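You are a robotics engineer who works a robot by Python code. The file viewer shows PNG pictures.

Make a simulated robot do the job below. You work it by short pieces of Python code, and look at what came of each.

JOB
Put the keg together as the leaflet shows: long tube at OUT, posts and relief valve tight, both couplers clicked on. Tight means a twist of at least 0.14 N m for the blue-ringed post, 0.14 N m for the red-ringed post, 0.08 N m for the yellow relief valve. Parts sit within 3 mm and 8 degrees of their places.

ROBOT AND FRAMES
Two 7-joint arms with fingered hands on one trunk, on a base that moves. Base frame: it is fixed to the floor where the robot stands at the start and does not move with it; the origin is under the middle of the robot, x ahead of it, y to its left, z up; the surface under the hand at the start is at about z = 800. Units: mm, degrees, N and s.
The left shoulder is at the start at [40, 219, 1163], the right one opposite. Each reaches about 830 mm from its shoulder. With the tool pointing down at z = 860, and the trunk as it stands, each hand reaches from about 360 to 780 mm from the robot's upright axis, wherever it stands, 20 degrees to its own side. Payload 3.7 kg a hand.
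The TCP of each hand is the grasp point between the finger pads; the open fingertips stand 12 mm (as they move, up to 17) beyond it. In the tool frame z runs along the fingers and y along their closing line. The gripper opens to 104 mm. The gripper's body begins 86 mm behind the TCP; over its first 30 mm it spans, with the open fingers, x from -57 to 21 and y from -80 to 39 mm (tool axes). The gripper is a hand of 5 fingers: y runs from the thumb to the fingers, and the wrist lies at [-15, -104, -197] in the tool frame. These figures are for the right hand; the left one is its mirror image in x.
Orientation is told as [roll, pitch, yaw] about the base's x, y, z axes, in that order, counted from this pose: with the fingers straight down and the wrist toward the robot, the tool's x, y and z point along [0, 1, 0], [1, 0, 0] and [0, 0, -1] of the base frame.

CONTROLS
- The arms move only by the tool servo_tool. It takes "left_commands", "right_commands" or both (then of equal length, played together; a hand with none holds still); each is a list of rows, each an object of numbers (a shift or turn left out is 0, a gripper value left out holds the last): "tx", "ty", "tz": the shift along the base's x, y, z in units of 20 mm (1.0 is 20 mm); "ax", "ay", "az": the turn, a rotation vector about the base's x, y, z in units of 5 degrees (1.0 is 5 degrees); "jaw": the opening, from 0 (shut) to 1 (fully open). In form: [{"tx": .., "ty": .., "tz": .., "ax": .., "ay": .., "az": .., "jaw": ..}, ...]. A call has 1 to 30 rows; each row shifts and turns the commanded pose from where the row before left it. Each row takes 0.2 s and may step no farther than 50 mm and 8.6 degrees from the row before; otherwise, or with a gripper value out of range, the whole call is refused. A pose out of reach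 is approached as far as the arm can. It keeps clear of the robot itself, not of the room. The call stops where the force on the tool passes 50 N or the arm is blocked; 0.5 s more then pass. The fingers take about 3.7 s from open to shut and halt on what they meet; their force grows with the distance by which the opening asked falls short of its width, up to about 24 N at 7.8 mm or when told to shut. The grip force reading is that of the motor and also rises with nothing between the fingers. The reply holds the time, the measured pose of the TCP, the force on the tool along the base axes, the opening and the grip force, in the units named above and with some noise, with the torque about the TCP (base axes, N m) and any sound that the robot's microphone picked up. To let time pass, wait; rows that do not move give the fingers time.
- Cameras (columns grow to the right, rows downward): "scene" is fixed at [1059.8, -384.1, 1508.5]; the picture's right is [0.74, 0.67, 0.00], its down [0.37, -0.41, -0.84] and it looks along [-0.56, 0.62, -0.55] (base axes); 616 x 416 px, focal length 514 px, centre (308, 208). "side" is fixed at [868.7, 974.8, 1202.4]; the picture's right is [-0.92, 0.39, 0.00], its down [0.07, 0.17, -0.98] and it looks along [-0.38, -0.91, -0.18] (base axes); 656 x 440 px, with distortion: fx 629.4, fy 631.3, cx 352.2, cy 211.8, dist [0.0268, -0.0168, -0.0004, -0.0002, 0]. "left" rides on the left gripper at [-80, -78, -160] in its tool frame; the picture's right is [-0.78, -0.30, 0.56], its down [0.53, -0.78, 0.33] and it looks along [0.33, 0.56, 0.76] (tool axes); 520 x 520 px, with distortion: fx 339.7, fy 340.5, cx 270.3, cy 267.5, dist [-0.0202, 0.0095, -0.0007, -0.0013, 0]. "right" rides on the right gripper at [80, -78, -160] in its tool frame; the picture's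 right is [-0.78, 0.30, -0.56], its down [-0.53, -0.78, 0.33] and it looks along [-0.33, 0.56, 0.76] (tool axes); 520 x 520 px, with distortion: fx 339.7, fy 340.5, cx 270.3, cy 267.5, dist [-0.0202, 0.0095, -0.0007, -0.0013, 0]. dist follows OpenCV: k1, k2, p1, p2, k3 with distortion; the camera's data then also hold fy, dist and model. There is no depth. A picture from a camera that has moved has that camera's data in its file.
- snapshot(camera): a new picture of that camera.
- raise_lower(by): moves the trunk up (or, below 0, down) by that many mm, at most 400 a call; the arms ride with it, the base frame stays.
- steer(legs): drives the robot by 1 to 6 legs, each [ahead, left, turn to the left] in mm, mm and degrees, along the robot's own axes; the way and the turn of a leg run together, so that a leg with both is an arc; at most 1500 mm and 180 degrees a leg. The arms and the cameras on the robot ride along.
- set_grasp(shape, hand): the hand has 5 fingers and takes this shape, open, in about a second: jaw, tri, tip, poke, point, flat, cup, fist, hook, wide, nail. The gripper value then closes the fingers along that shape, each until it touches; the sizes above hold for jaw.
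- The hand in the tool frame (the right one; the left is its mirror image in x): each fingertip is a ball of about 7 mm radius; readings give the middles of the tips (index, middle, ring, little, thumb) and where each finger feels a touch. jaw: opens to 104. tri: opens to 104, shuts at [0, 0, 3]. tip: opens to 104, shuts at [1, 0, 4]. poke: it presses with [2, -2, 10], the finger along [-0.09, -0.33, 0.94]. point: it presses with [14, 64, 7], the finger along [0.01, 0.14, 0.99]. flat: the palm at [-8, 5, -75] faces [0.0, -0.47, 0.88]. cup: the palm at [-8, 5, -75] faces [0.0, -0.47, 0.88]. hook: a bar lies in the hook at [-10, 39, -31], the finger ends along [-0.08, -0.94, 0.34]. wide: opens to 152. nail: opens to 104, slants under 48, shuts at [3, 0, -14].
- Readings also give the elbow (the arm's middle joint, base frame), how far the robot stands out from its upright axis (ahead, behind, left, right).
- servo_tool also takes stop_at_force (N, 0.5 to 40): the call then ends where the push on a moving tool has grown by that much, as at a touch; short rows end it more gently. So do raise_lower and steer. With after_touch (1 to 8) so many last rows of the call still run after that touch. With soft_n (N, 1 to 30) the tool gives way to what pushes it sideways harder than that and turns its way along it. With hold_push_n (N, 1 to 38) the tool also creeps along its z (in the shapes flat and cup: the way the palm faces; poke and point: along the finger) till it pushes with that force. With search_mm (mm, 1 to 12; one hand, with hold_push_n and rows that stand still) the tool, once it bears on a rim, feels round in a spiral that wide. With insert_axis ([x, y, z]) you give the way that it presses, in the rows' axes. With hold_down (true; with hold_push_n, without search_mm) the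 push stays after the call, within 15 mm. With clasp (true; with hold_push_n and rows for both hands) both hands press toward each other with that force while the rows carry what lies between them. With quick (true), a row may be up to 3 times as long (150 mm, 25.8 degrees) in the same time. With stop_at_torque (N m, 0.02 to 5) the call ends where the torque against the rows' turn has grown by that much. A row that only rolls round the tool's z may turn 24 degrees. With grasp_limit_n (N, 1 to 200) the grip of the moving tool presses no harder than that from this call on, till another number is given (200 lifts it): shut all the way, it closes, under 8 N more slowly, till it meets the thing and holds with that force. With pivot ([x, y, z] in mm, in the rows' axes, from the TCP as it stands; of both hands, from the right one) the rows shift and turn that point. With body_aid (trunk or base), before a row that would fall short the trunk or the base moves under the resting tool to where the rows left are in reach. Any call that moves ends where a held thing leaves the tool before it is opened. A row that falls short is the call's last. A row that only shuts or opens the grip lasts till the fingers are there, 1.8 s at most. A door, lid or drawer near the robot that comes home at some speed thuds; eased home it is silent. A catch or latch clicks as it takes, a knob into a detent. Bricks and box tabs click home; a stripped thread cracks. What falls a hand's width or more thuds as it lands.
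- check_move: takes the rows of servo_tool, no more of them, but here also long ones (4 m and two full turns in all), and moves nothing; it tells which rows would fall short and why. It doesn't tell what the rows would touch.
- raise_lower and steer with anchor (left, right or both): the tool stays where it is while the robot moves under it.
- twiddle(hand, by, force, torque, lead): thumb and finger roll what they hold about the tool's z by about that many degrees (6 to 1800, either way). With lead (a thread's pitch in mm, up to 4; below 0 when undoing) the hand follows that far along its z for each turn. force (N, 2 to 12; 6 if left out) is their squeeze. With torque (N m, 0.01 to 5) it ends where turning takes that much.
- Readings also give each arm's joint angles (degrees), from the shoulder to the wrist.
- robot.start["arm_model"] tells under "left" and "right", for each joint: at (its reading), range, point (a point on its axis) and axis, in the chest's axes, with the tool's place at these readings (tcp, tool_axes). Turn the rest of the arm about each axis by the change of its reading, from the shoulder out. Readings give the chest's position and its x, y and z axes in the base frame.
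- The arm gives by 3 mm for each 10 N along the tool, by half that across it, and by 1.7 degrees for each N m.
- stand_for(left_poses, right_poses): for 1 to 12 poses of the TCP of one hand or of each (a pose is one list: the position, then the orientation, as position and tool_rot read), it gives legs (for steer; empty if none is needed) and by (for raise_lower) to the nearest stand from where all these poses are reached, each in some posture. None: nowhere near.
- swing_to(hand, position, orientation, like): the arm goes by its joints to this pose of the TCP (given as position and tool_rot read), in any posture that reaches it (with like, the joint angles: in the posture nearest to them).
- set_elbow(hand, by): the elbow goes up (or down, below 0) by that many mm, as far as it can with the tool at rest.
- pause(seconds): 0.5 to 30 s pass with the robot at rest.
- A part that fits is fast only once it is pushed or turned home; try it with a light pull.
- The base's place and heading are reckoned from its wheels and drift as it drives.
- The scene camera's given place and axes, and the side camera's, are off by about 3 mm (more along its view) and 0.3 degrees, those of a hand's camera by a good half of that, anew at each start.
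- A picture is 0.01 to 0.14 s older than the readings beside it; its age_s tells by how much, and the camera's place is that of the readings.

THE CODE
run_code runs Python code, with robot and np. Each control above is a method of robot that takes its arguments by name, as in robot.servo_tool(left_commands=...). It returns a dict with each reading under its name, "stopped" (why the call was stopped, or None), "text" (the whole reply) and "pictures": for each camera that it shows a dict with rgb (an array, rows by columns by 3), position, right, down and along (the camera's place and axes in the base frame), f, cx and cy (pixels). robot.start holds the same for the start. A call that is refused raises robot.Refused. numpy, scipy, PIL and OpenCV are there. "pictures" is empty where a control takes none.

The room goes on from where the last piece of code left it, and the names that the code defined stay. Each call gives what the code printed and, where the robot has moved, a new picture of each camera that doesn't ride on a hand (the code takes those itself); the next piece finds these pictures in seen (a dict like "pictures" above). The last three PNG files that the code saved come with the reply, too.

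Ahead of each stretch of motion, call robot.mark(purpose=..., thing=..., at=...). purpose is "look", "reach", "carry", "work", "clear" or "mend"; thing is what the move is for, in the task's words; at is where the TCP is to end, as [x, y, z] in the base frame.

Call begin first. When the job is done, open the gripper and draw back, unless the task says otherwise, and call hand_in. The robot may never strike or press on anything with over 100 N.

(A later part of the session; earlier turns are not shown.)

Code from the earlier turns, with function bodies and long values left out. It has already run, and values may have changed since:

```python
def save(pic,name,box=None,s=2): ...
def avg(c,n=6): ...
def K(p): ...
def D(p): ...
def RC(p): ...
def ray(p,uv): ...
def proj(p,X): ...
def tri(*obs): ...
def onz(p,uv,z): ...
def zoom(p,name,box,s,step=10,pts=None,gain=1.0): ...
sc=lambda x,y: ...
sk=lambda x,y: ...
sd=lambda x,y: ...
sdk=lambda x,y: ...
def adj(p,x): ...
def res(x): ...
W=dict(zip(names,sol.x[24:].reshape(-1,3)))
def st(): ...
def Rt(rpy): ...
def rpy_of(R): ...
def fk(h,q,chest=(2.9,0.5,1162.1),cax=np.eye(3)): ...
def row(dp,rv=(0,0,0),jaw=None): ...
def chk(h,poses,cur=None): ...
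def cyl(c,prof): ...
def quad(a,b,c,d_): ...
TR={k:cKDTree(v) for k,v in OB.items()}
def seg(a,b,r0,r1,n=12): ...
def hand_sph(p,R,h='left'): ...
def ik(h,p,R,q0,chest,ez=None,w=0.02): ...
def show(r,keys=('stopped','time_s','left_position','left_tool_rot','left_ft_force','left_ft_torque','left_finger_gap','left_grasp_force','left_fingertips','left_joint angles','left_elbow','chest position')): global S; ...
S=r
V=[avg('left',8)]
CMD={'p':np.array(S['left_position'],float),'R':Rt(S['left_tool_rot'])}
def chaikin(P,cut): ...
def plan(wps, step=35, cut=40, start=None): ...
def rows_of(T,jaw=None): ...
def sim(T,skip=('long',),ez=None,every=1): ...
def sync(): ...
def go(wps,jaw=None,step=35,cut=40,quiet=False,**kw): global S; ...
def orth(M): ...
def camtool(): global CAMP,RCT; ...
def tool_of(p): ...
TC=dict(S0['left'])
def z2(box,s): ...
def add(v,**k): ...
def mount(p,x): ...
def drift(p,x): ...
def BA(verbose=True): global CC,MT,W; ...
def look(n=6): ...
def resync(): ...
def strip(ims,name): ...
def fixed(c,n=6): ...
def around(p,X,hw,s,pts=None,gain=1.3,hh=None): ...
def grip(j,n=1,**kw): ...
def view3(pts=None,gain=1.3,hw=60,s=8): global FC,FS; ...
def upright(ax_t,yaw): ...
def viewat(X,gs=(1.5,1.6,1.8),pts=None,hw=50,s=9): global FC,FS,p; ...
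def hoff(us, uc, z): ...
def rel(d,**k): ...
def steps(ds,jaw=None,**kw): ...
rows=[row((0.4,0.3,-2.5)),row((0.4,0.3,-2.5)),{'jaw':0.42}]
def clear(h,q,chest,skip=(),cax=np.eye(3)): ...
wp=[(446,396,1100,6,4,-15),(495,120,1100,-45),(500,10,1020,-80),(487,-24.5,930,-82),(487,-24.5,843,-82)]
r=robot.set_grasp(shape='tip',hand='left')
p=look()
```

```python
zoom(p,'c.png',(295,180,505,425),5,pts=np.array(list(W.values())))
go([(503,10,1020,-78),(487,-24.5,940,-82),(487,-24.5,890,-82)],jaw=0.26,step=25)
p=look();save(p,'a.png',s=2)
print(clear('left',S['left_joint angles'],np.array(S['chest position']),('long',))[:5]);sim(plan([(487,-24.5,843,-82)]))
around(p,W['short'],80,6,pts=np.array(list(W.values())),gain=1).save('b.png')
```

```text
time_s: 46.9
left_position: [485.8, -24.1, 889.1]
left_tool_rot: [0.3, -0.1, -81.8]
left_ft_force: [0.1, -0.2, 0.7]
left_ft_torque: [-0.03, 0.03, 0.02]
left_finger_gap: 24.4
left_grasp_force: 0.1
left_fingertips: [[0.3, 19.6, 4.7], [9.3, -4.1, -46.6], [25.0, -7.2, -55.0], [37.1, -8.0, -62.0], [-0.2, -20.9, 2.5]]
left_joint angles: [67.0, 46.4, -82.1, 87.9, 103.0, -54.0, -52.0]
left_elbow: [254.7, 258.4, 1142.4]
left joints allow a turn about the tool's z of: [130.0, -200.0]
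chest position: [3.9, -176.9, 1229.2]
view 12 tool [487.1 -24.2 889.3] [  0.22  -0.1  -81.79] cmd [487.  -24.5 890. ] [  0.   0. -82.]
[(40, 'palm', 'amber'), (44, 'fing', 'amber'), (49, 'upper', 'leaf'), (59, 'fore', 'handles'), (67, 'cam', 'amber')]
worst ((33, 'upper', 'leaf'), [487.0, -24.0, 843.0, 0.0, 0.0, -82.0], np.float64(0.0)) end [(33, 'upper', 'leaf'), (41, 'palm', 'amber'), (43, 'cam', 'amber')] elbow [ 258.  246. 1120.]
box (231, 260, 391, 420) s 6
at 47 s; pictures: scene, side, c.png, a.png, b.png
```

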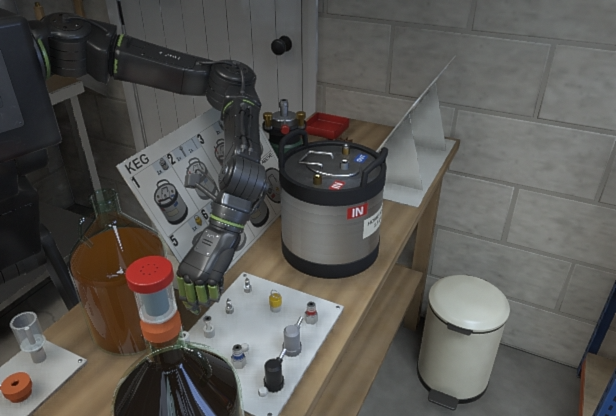

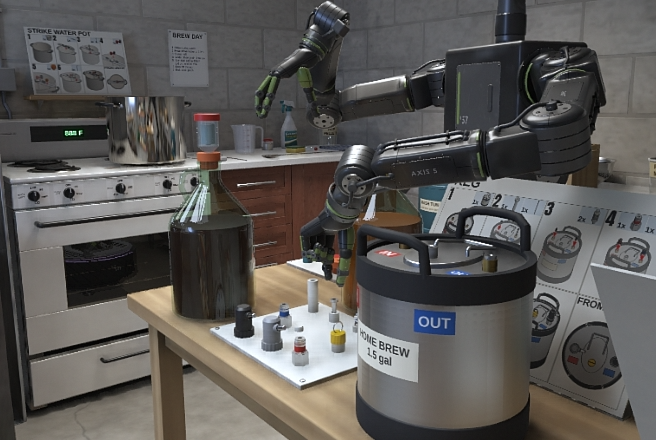

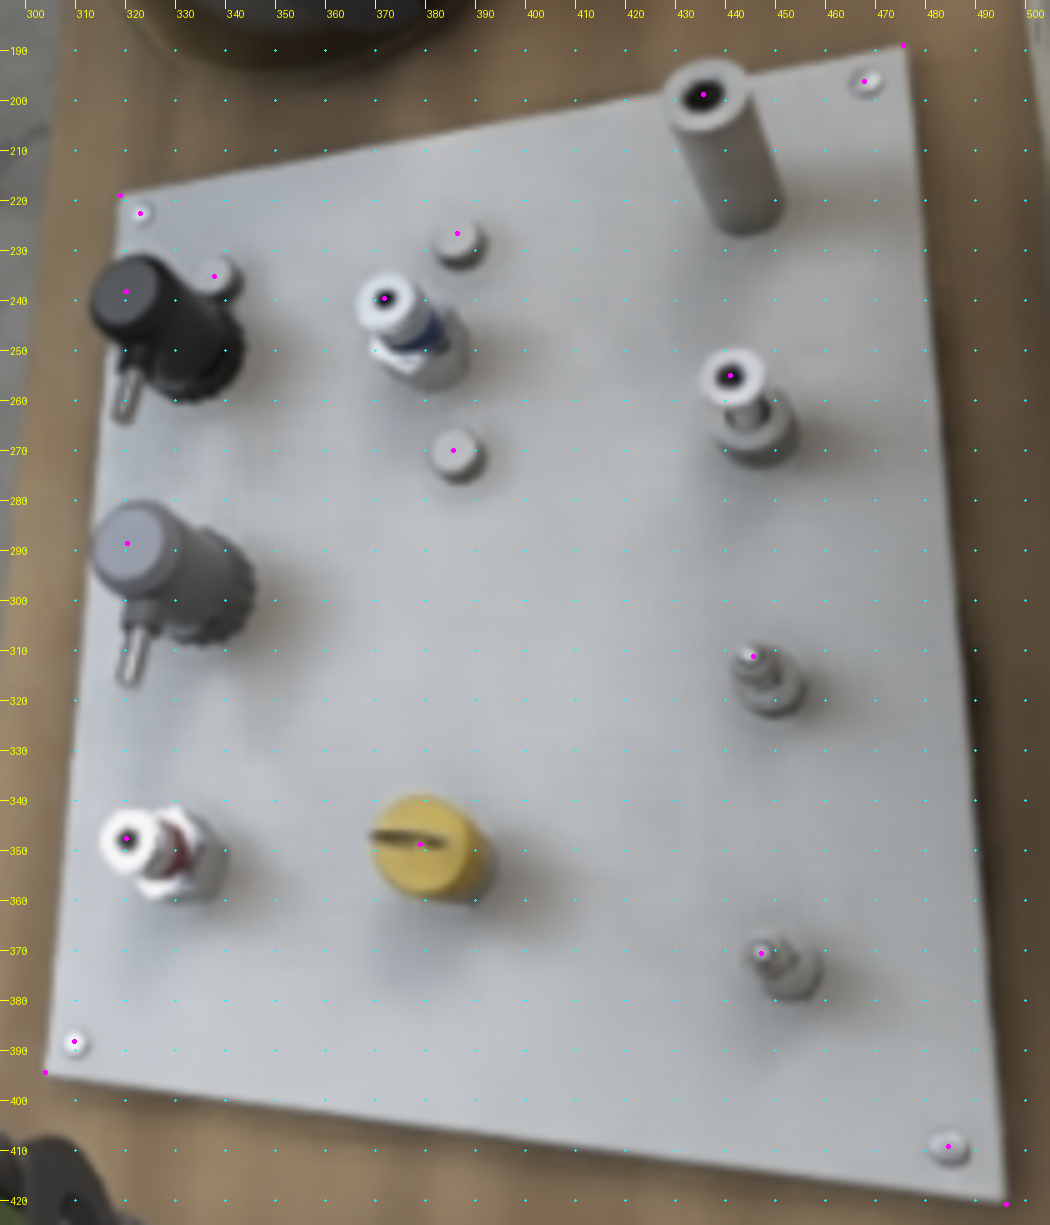

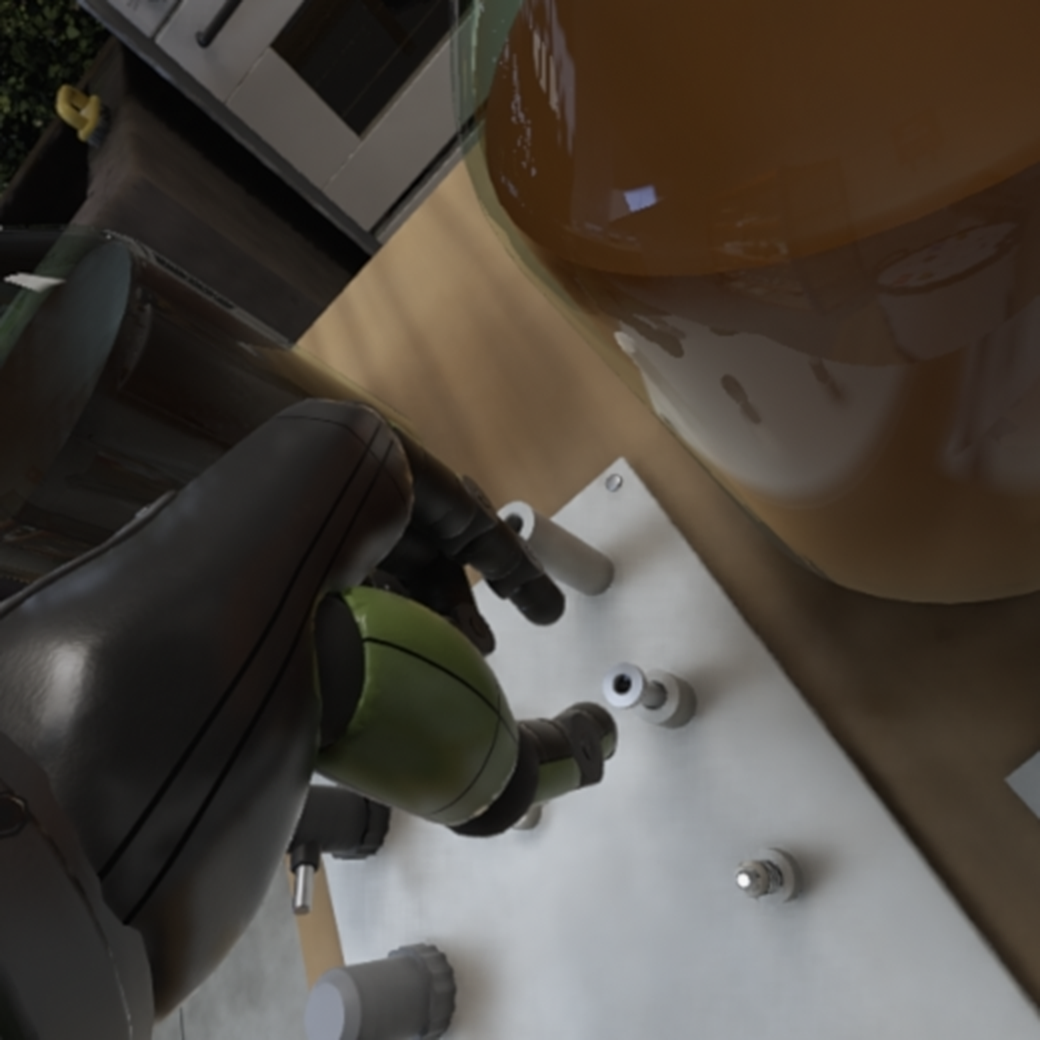

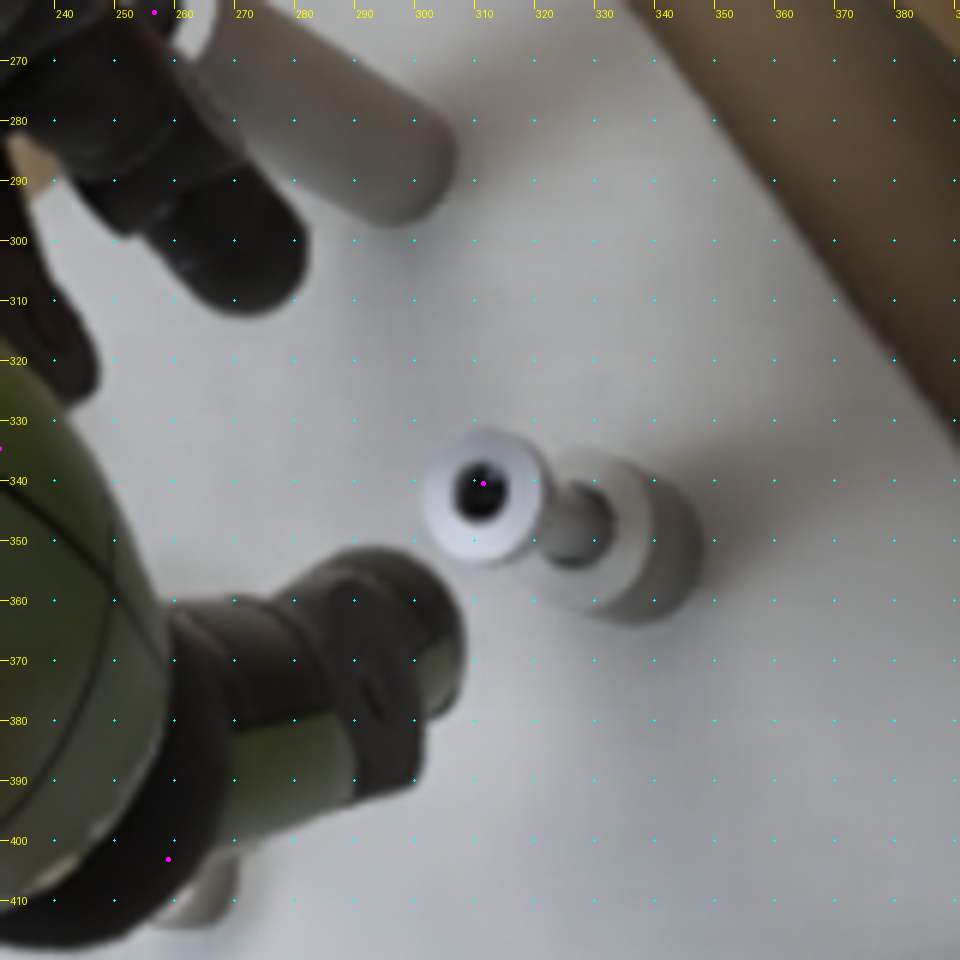

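```python
a=z2((295,180),5)
add(11,red=a(127,840),blue=a(386,299),short=a(730,377),longholder=a(703,95),gray=a(127,543),black=a(125,290),valve=a(419,844),pop1=a(762,951),pop2=a(751,655),cA=a(45,1073),cD=a(1008,1203),cC=a(905,45),sD=a(948,1146),sA=a(74,1042))
add(12,short=(311,342),pop2=(371.7,439.8),cC=(311.5,228.5),sC=(307,241.3))
X=onz(p,(311,342),849);print(X)
t=tool_of(V[-1])[0]
rel([X[0]-t[0],X[1]-t[1],841.5-t[2]],step=14,stop_at_force=5)
p=view3([X],gain=1.1)
```

```text
[487.8 -23.7 849. ]
time_s: 49.2
left_position: [488.8, -22.5, 841.6]
left_tool_rot: [0.3, -0.1, -81.8]
left_ft_force: [-0.1, 0.3, 0.0]
left_ft_torque: [-0.01, -0.01, 0.0]
left_finger_gap: 24.4
left_grasp_force: 0.0
left_fingertips: [[0.3, 19.6, 4.7], [9.3, -4.1, -46.6], [25.0, -7.2, -55.0], [37.1, -8.0, -62.0], [-0.2, -20.9, 2.5]]
left_joint angles: [61.9, 43.8, -81.9, 82.4, 102.6, -51.0, -57.2]
left_elbow: [253.6, 246.9, 1118.2]
left joints allow a turn about the tool's z of: [130.0, -200.0]
chest position: [3.9, -177.0, 1229.2]
view 13 tool [489.4 -23.4 841.5] [  0.24  -0.15 -81.77] cmd [487.7 -24.  842.2] [  0.   0. -82.]
box (218, 268, 338, 388) s 8
box (303, 263, 363, 343) s 10
box (179, 281, 239, 361) s 10
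at 49 s; pictures: scene, side, a.png, b.png
```

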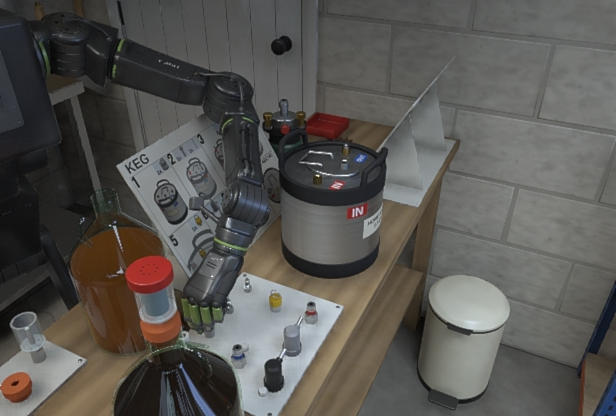

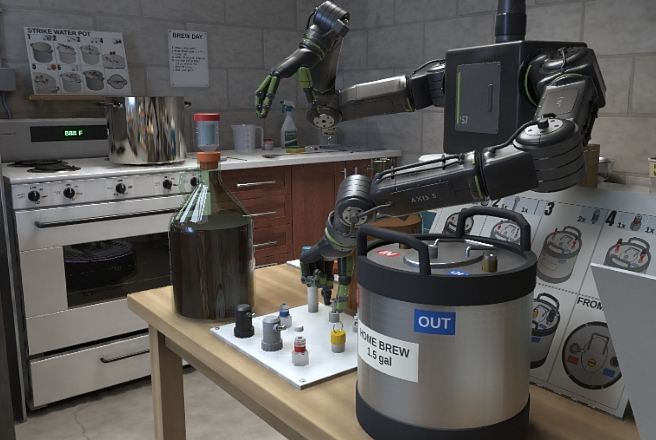

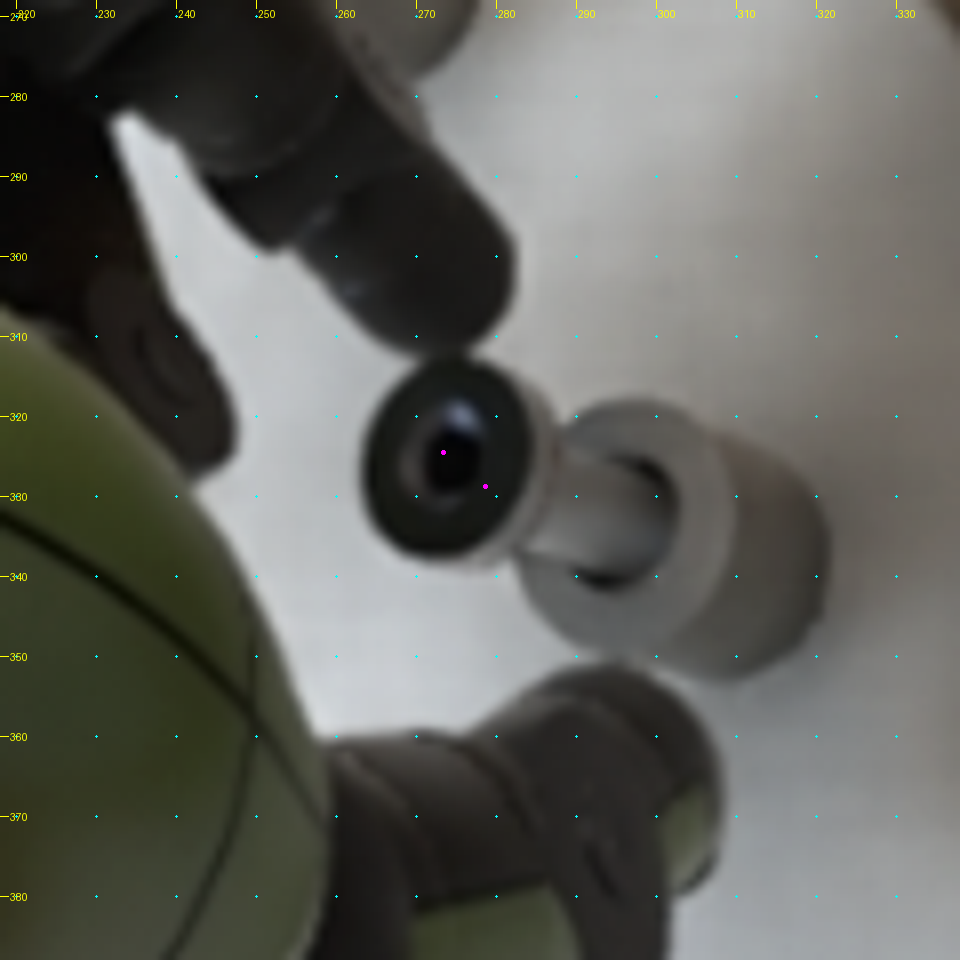

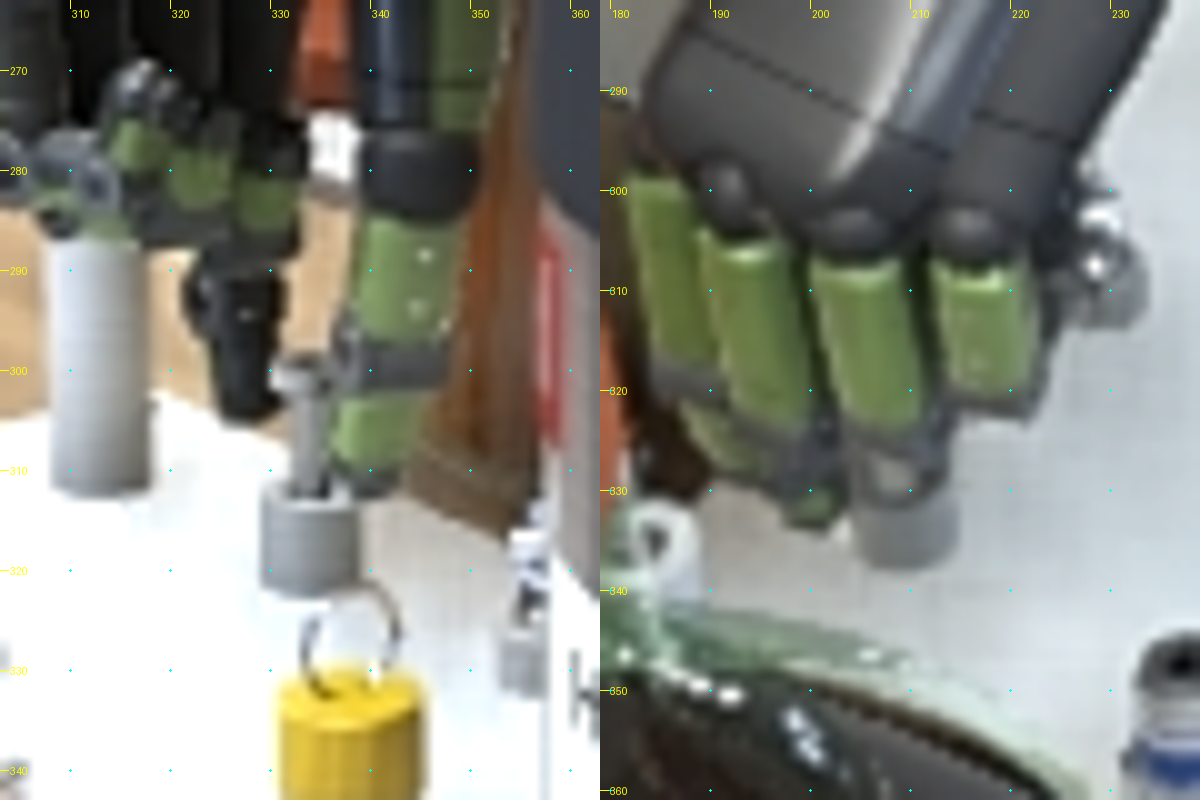

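```python
add(13,short=(273.7,325.2))
def intool(uv,z): return onz(mount(TC,MT),uv,z)
print(intool((273.7,325.2),-7.5),intool((271.5,301.5),4),intool((295.5,364.5),2.5))
d_=np.array([-1.5,-.3,0])
r=robot.servo_tool(left_commands=[row(d_,jaw=0.2),{'jaw':0.}],grasp_limit_n=6);show(r);CMD['p']=CMD['p']+d_
p=view3([X],gain=1.3)
```

```text
[-1.6 -0.3 -7.5] [ 0.3 19.9  4. ] [ -1.2 -21.8   2.5]
time_s: 51.6
left_position: [486.9, -24.1, 841.2]
left_tool_rot: [0.3, -0.2, -81.8]
left_ft_force: [-0.5, -1.1, -0.7]
left_ft_torque: [-0.04, 0.01, 0.0]
left_finger_gap: 1.7
left_grasp_force: 5.9
left_fingertips: [[-1.2, 7.1, 4.8], [9.2, -3.1, -56.9], [25.0, -6.1, -64.3], [36.8, -6.0, -69.2], [0.4, -12.4, 3.0]]
left_touch: [[-0.9, 2.6, 2.0], -, -, -, [0.4, -8.1, -2.7]]
left_joint angles: [61.8, 43.8, -81.9, 82.6, 102.5, -50.9, -57.1]
left_elbow: [254.2, 249.1, 1115.3]
left joints allow a turn about the tool's z of: [130.0, -200.0]
chest position: [3.8, -177.4, 1229.2]
view 14 tool [487.6 -24.1 842.2] [  0.12  -0.14 -81.81] cmd [486.2 -24.3 842.2] [  0.   0. -82.]
box (218, 268, 338, 388) s 8
box (303, 262, 363, 342) s 10
box (178, 281, 238, 361) s 10
at 52 s; pictures: scene, side, a.png, b.png
```

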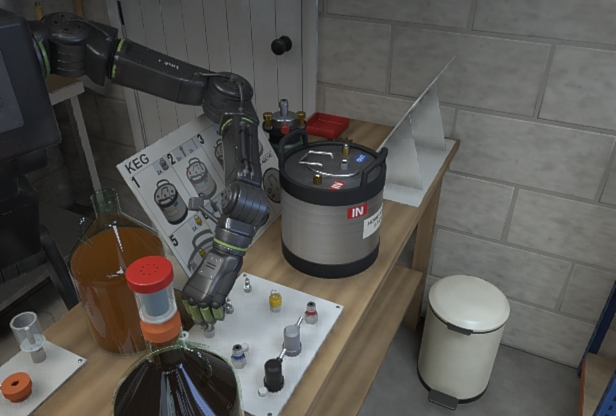

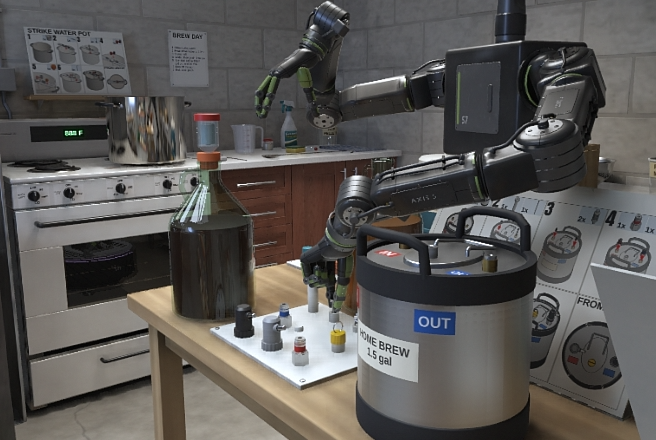

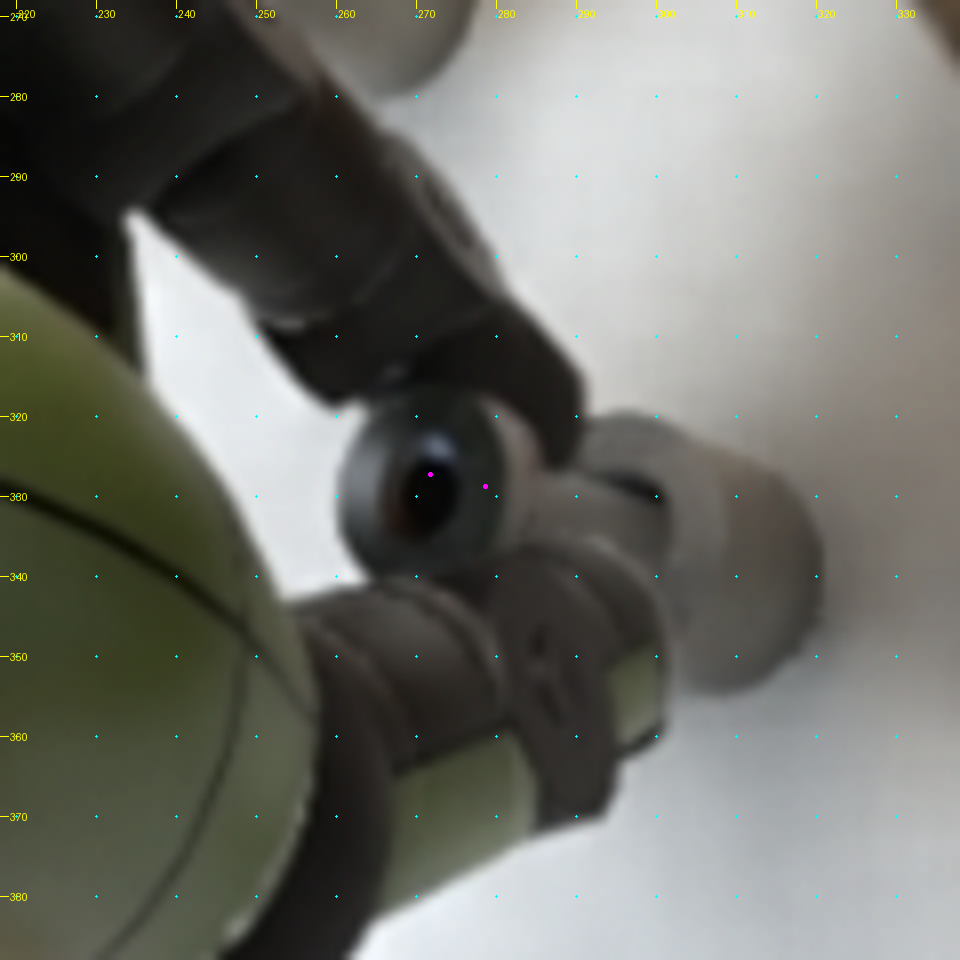

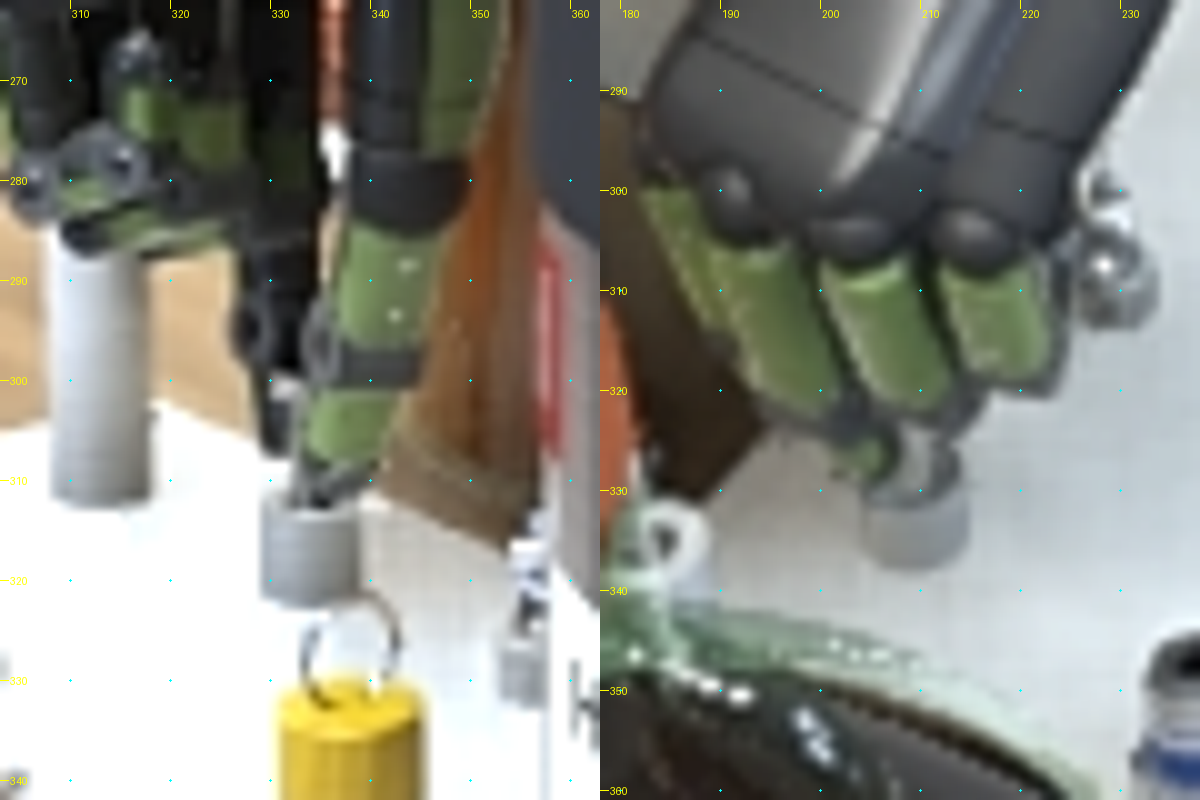

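```python
robot.mark(purpose='carry',thing='short tube',at=[495,258,1033])
rel([0,0,45],step=9)
p=view3(gain=1.3)
```

```text
time_s: 53.5
left_position: [487.2, -21.2, 886.9]
left_tool_rot: [0.3, -0.1, -81.8]
left_ft_force: [0.3, -0.6, 0.3]
left_ft_torque: [0.06, 0.02, 0.0]
left_finger_gap: 1.7
left_grasp_force: 6.0
left_fingertips: [[-1.5, 7.3, 4.2], [9.4, -1.6, -58.4], [25.3, -5.0, -65.3], [36.7, -4.8, -71.0], [0.4, -12.4, 3.0]]
left_touch: [[-1.9, 4.1, 1.2], -, -, -, [-0.4, -6.8, 0.2]]
left_joint angles: [66.8, 46.5, -82.0, 87.7, 103.1, -53.9, -52.4]
left_elbow: [254.0, 258.4, 1137.8]
left joints allow a turn about the tool's z of: [130.0, -200.0]
chest position: [3.7, -176.8, 1228.7]
view 15 tool [487.8 -21.9 887.5] [  0.32  -0.1  -81.82] cmd [486.2 -24.3 887.2] [  0.   0. -82.]
box (218, 268, 338, 388) s 8
box (304, 238, 364, 318) s 10
box (176, 261, 236, 341) s 10
at 53 s; pictures: scene, side, a.png, b.png
```

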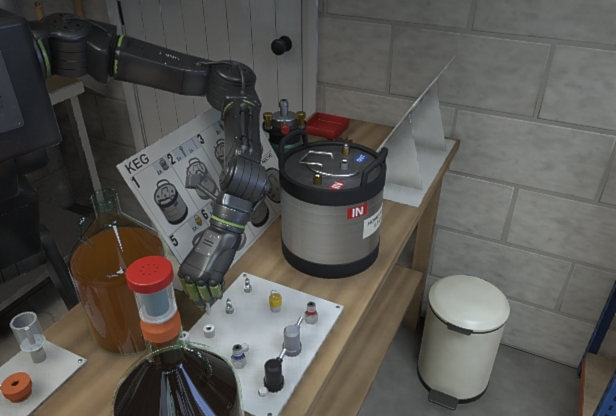

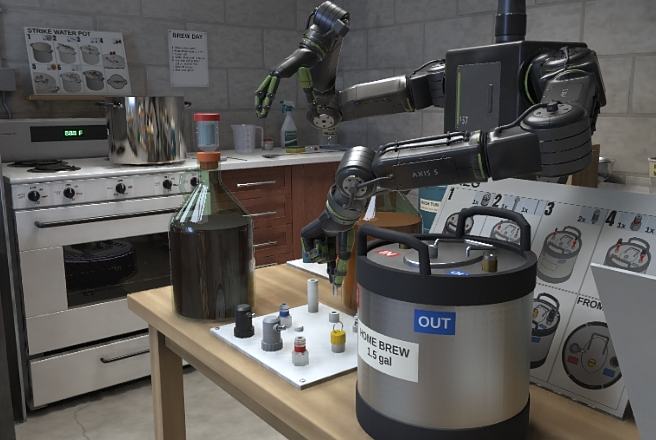

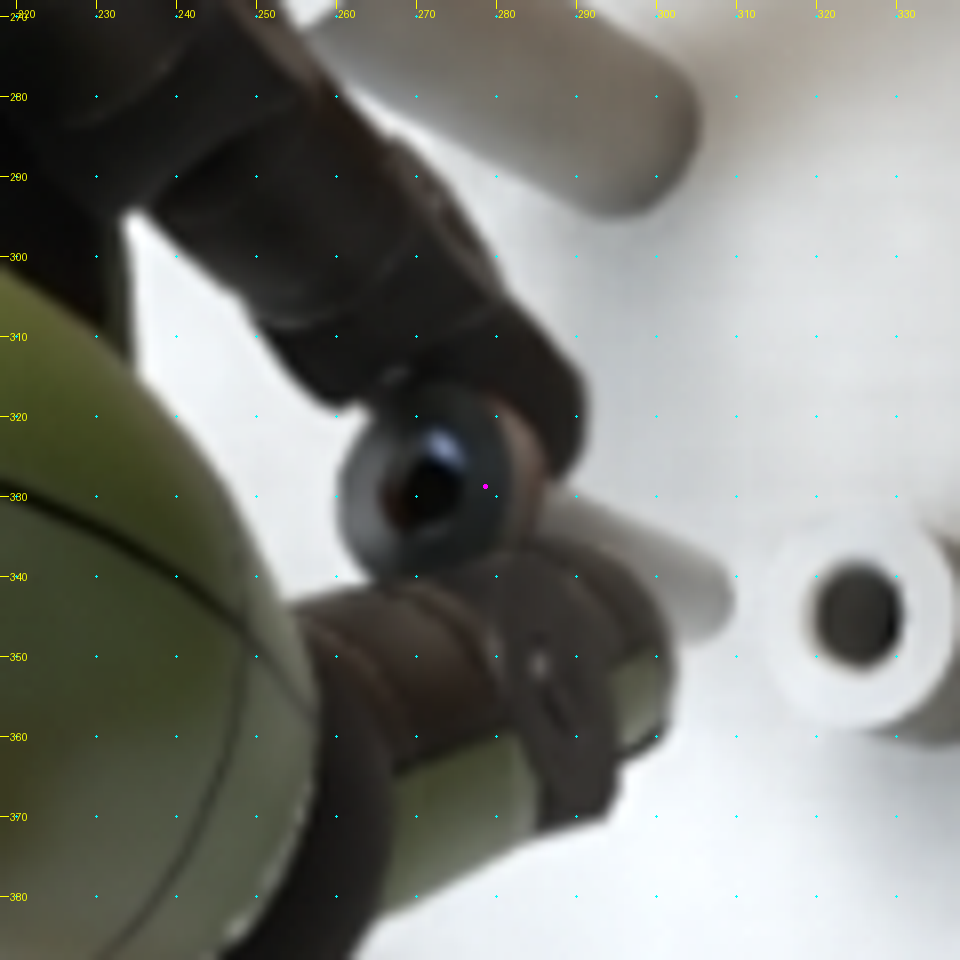

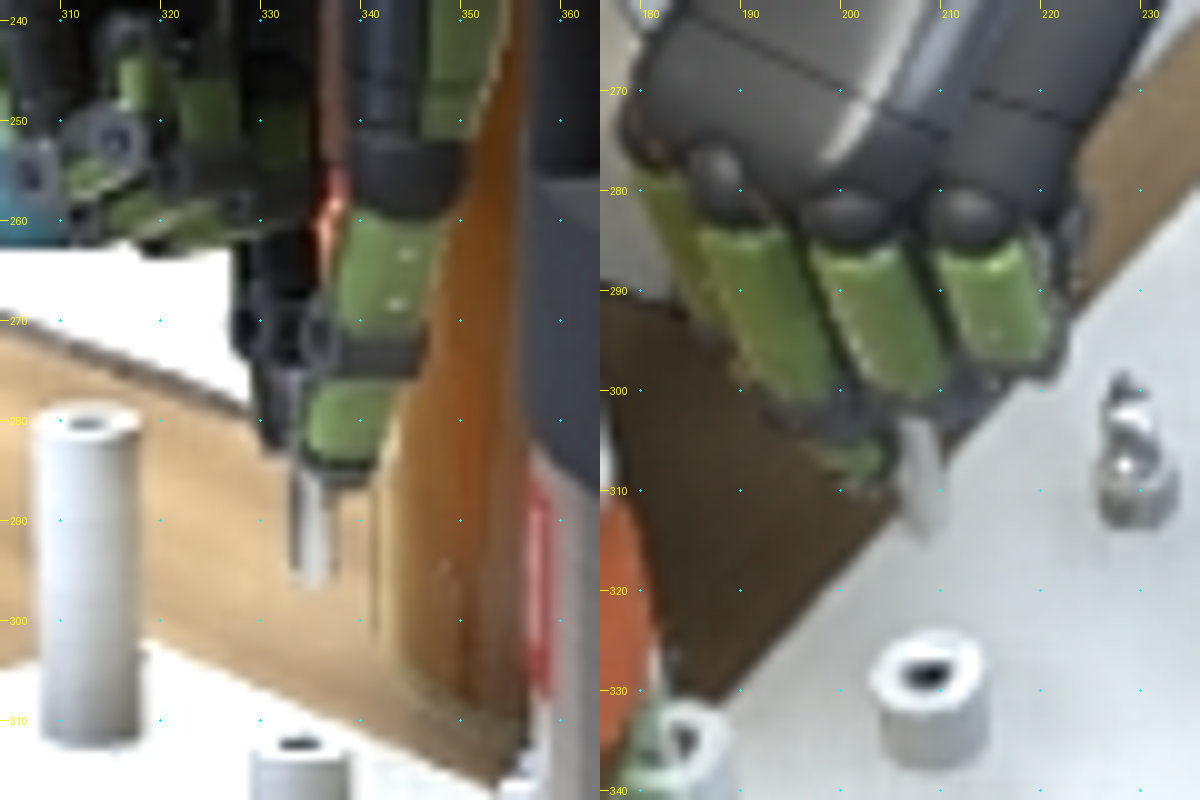

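```python
bt=intool((304.8,343),33);print(bt,intool((271,329),-7))
tg=W['IN']+[-.7,.7,7]-Rt((0,0,-25))@bt
wp=[(495,-10,1000,-78),(500,120,1095,-45),(tg[0],tg[1],1090,-25),(*tg,-25)]
sim(plan(wp));go(wp,step=32,cut=60)
viewat(W['IN'],gs=(1.1,1.6,1.8))
```

```text
[ 2.  -1.8 33. ] [ 1.  -1.1 -7. ]
worst ((41, 'palm', 'amber'), [486.0, -24.0, 887.0, 0.0, 0.0, -82.0], np.float64(0.0)) end [(54, 'fing', 'handles'), (84, 'fing', 'keg'), (85, 'palm', 'handles')] elbow [ 118.  350. 1219.]
time_s: 58.2
left_position: [495.4, 257.6, 1058.9]
left_tool_rot: [0.3, -0.1, -24.8]
left_ft_force: [0.2, -0.5, 1.0]
left_ft_torque: [0.02, 0.03, 0.0]
left_finger_gap: 1.6
left_grasp_force: 6.5
left_fingertips: [[-1.0, 7.6, 5.4], [9.4, -1.6, -58.4], [24.5, -4.1, -65.2], [36.7, -4.8, -71.0], [-1.1, -11.6, 3.5]]
left_touch: [[-0.9, 3.6, 0.9], -, -, -, [0.2, -7.2, -0.1]]
left_joint angles: [81.1, 79.7, -74.5, 91.5, 97.6, -60.7, -15.5]
left_elbow: [116.3, 352.4, 1223.2]
left joints allow a turn about the tool's z of: [90.0, -200.0]
chest position: [2.2, -177.5, 1229.3]
view 16 tool [ 497.1  257.8 1059.2] [  0.23  -0.03 -24.77] cmd [ 494.7  256.  1060.2] [  0.   0. -25.]
box (263, 293, 363, 393) s 9
box (380, 182, 430, 262) s 12
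box (292, 127, 342, 207) s 12
at 58 s; pictures: scene, side, a.png, b.png
```

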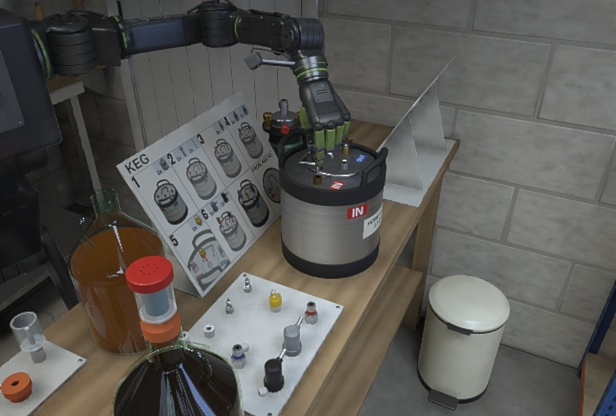

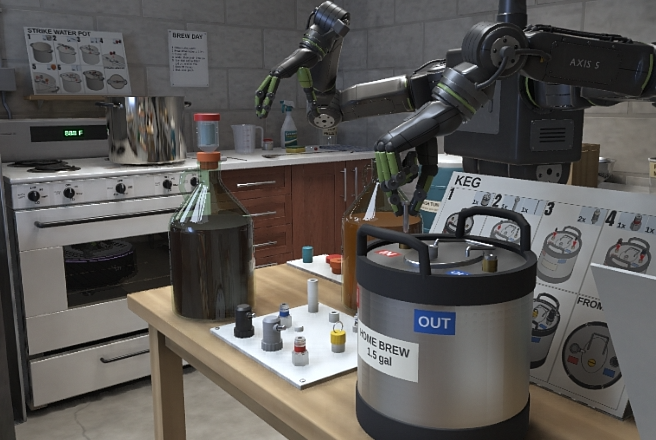

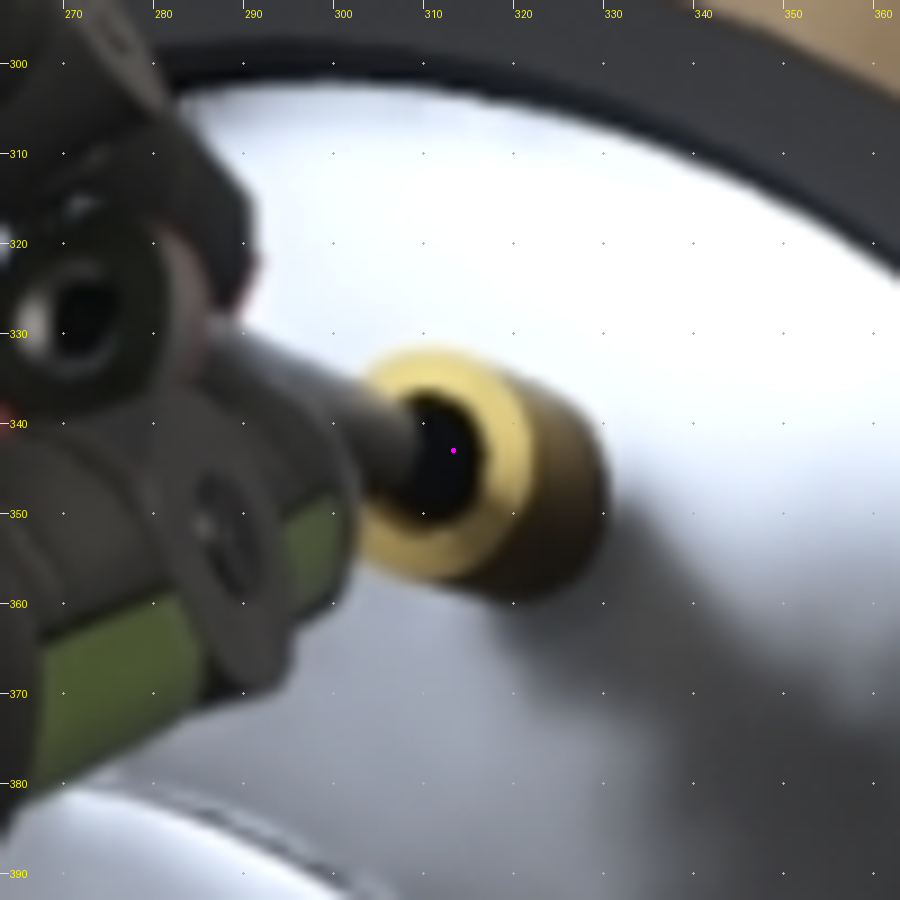

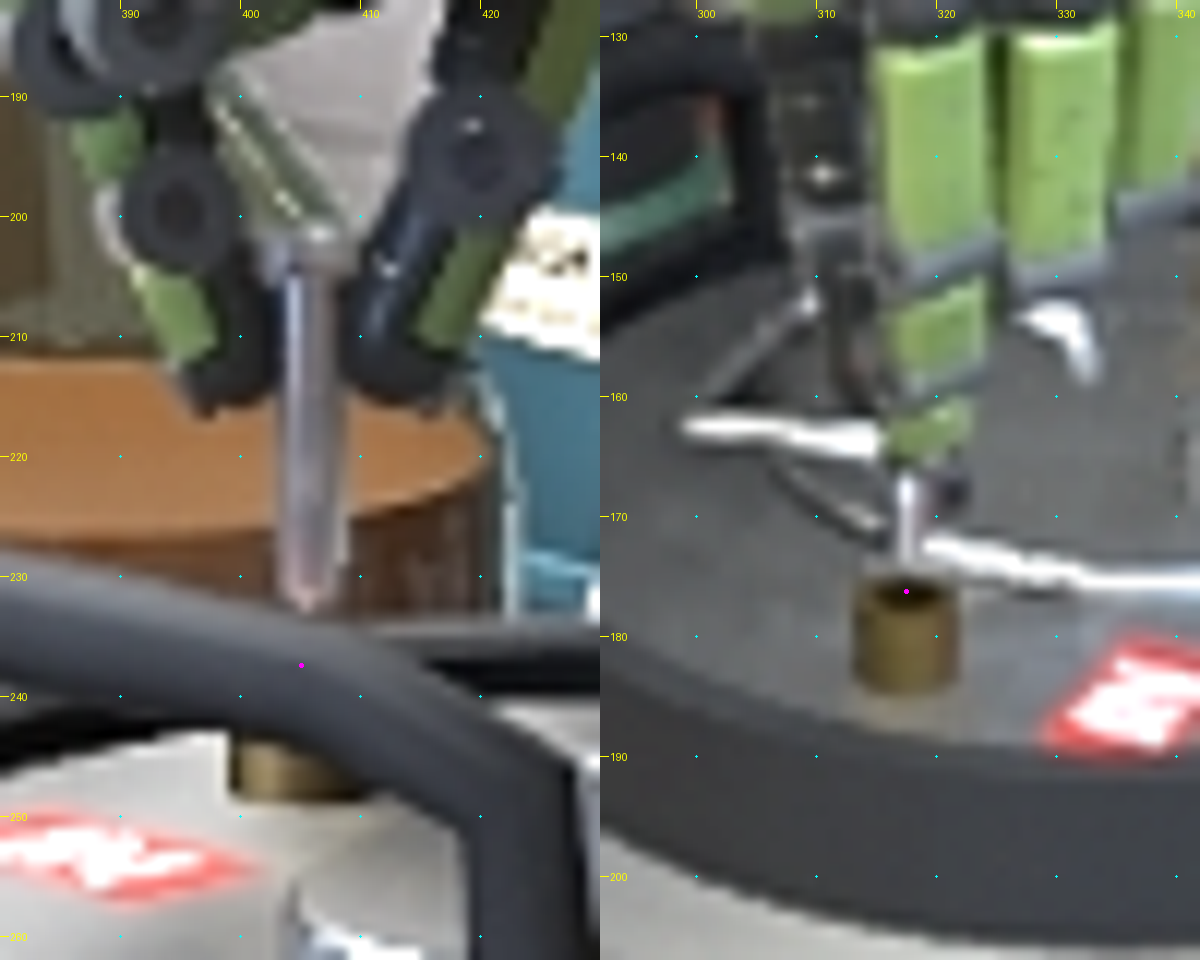

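```python
add(16,IN=(310.3,344.3));print(intool((310.3,344.3),39),onz(p,(310.3,344.3),1020.3))
r=steps([(-.2,-.4,-2),(0,0,-2),(0,0,-2),(0,0,-3),(0,0,-4),(0,0,-5),(0,0,-5),(0,0,-3)],stop_at_force=2.5)
if not r['stopped']:
    robot.mark(purpose='clear',thing='short tube',at=[495,258,1090])
    grip(0.27)
viewat(W['IN'],gs=(1.1,1.6,1.8))
```

```text
[ 1.2 -2.1 39. ] [ 495.7  259.9 1020.3]
time_s: 60.5
left_position: [496.0, 256.3, 1034.3]
left_tool_rot: [0.3, -0.2, -24.8]
left_ft_force: [0.9, -0.2, 1.0]
left_ft_torque: [0.01, 0.01, 0.01]
left_finger_gap: 1.6
left_grasp_force: 6.1
left_fingertips: [[-1.0, 7.6, 5.4], [9.4, -1.6, -58.4], [24.5, -4.1, -65.2], [36.7, -4.8, -71.0], [-1.1, -11.6, 3.5]]
left_touch: [[-1.1, 3.7, 0.9], -, -, -, [-0.5, -6.8, -0.4]]
left_joint angles: [78.2, 79.9, -75.5, 91.9, 97.3, -56.8, -16.0]
left_elbow: [112.6, 349.8, 1221.2]
left joints allow a turn about the tool's z of: [100.0, -200.0]
chest position: [2.2, -177.3, 1229.3]
time_s: 62.0
left_position: [495.8, 256.1, 1034.0]
left_tool_rot: [0.3, -0.1, -24.8]
left_ft_force: [-0.1, 0.4, 0.3]
left_mean force: [-0.07, 0.19, 0.3]
left_ft_torque: [0.01, -0.02, 0.01]
left_finger_gap: 28.3
left_grasp_force: 0.1
left_fingertips: [[-0.3, 21.9, 4.2], [8.0, -5.1, -48.2], [24.4, -8.4, -55.9], [37.3, -8.1, -63.2], [-0.4, -22.0, 2.8]]
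left_joint angles: [78.2, 79.9, -75.5, 91.9, 97.3, -56.8, -16.0]
left_elbow: [112.6, 349.8, 1221.2]
left joints allow a turn about the tool's z of: [100.0, -200.0]
chest position: [2.2, -177.5, 1229.3]
view 17 tool [ 495.5  256.9 1034.5] [  0.24  -0.14 -24.8 ] cmd [ 494.5  255.6 1034.2] [  0.   0. -25.]
box (241, 285, 341, 385) s 9
box (380, 182, 430, 262) s 12
box (292, 127, 342, 207) s 12
at 62 s; pictures: scene, side, a.png, b.png
```

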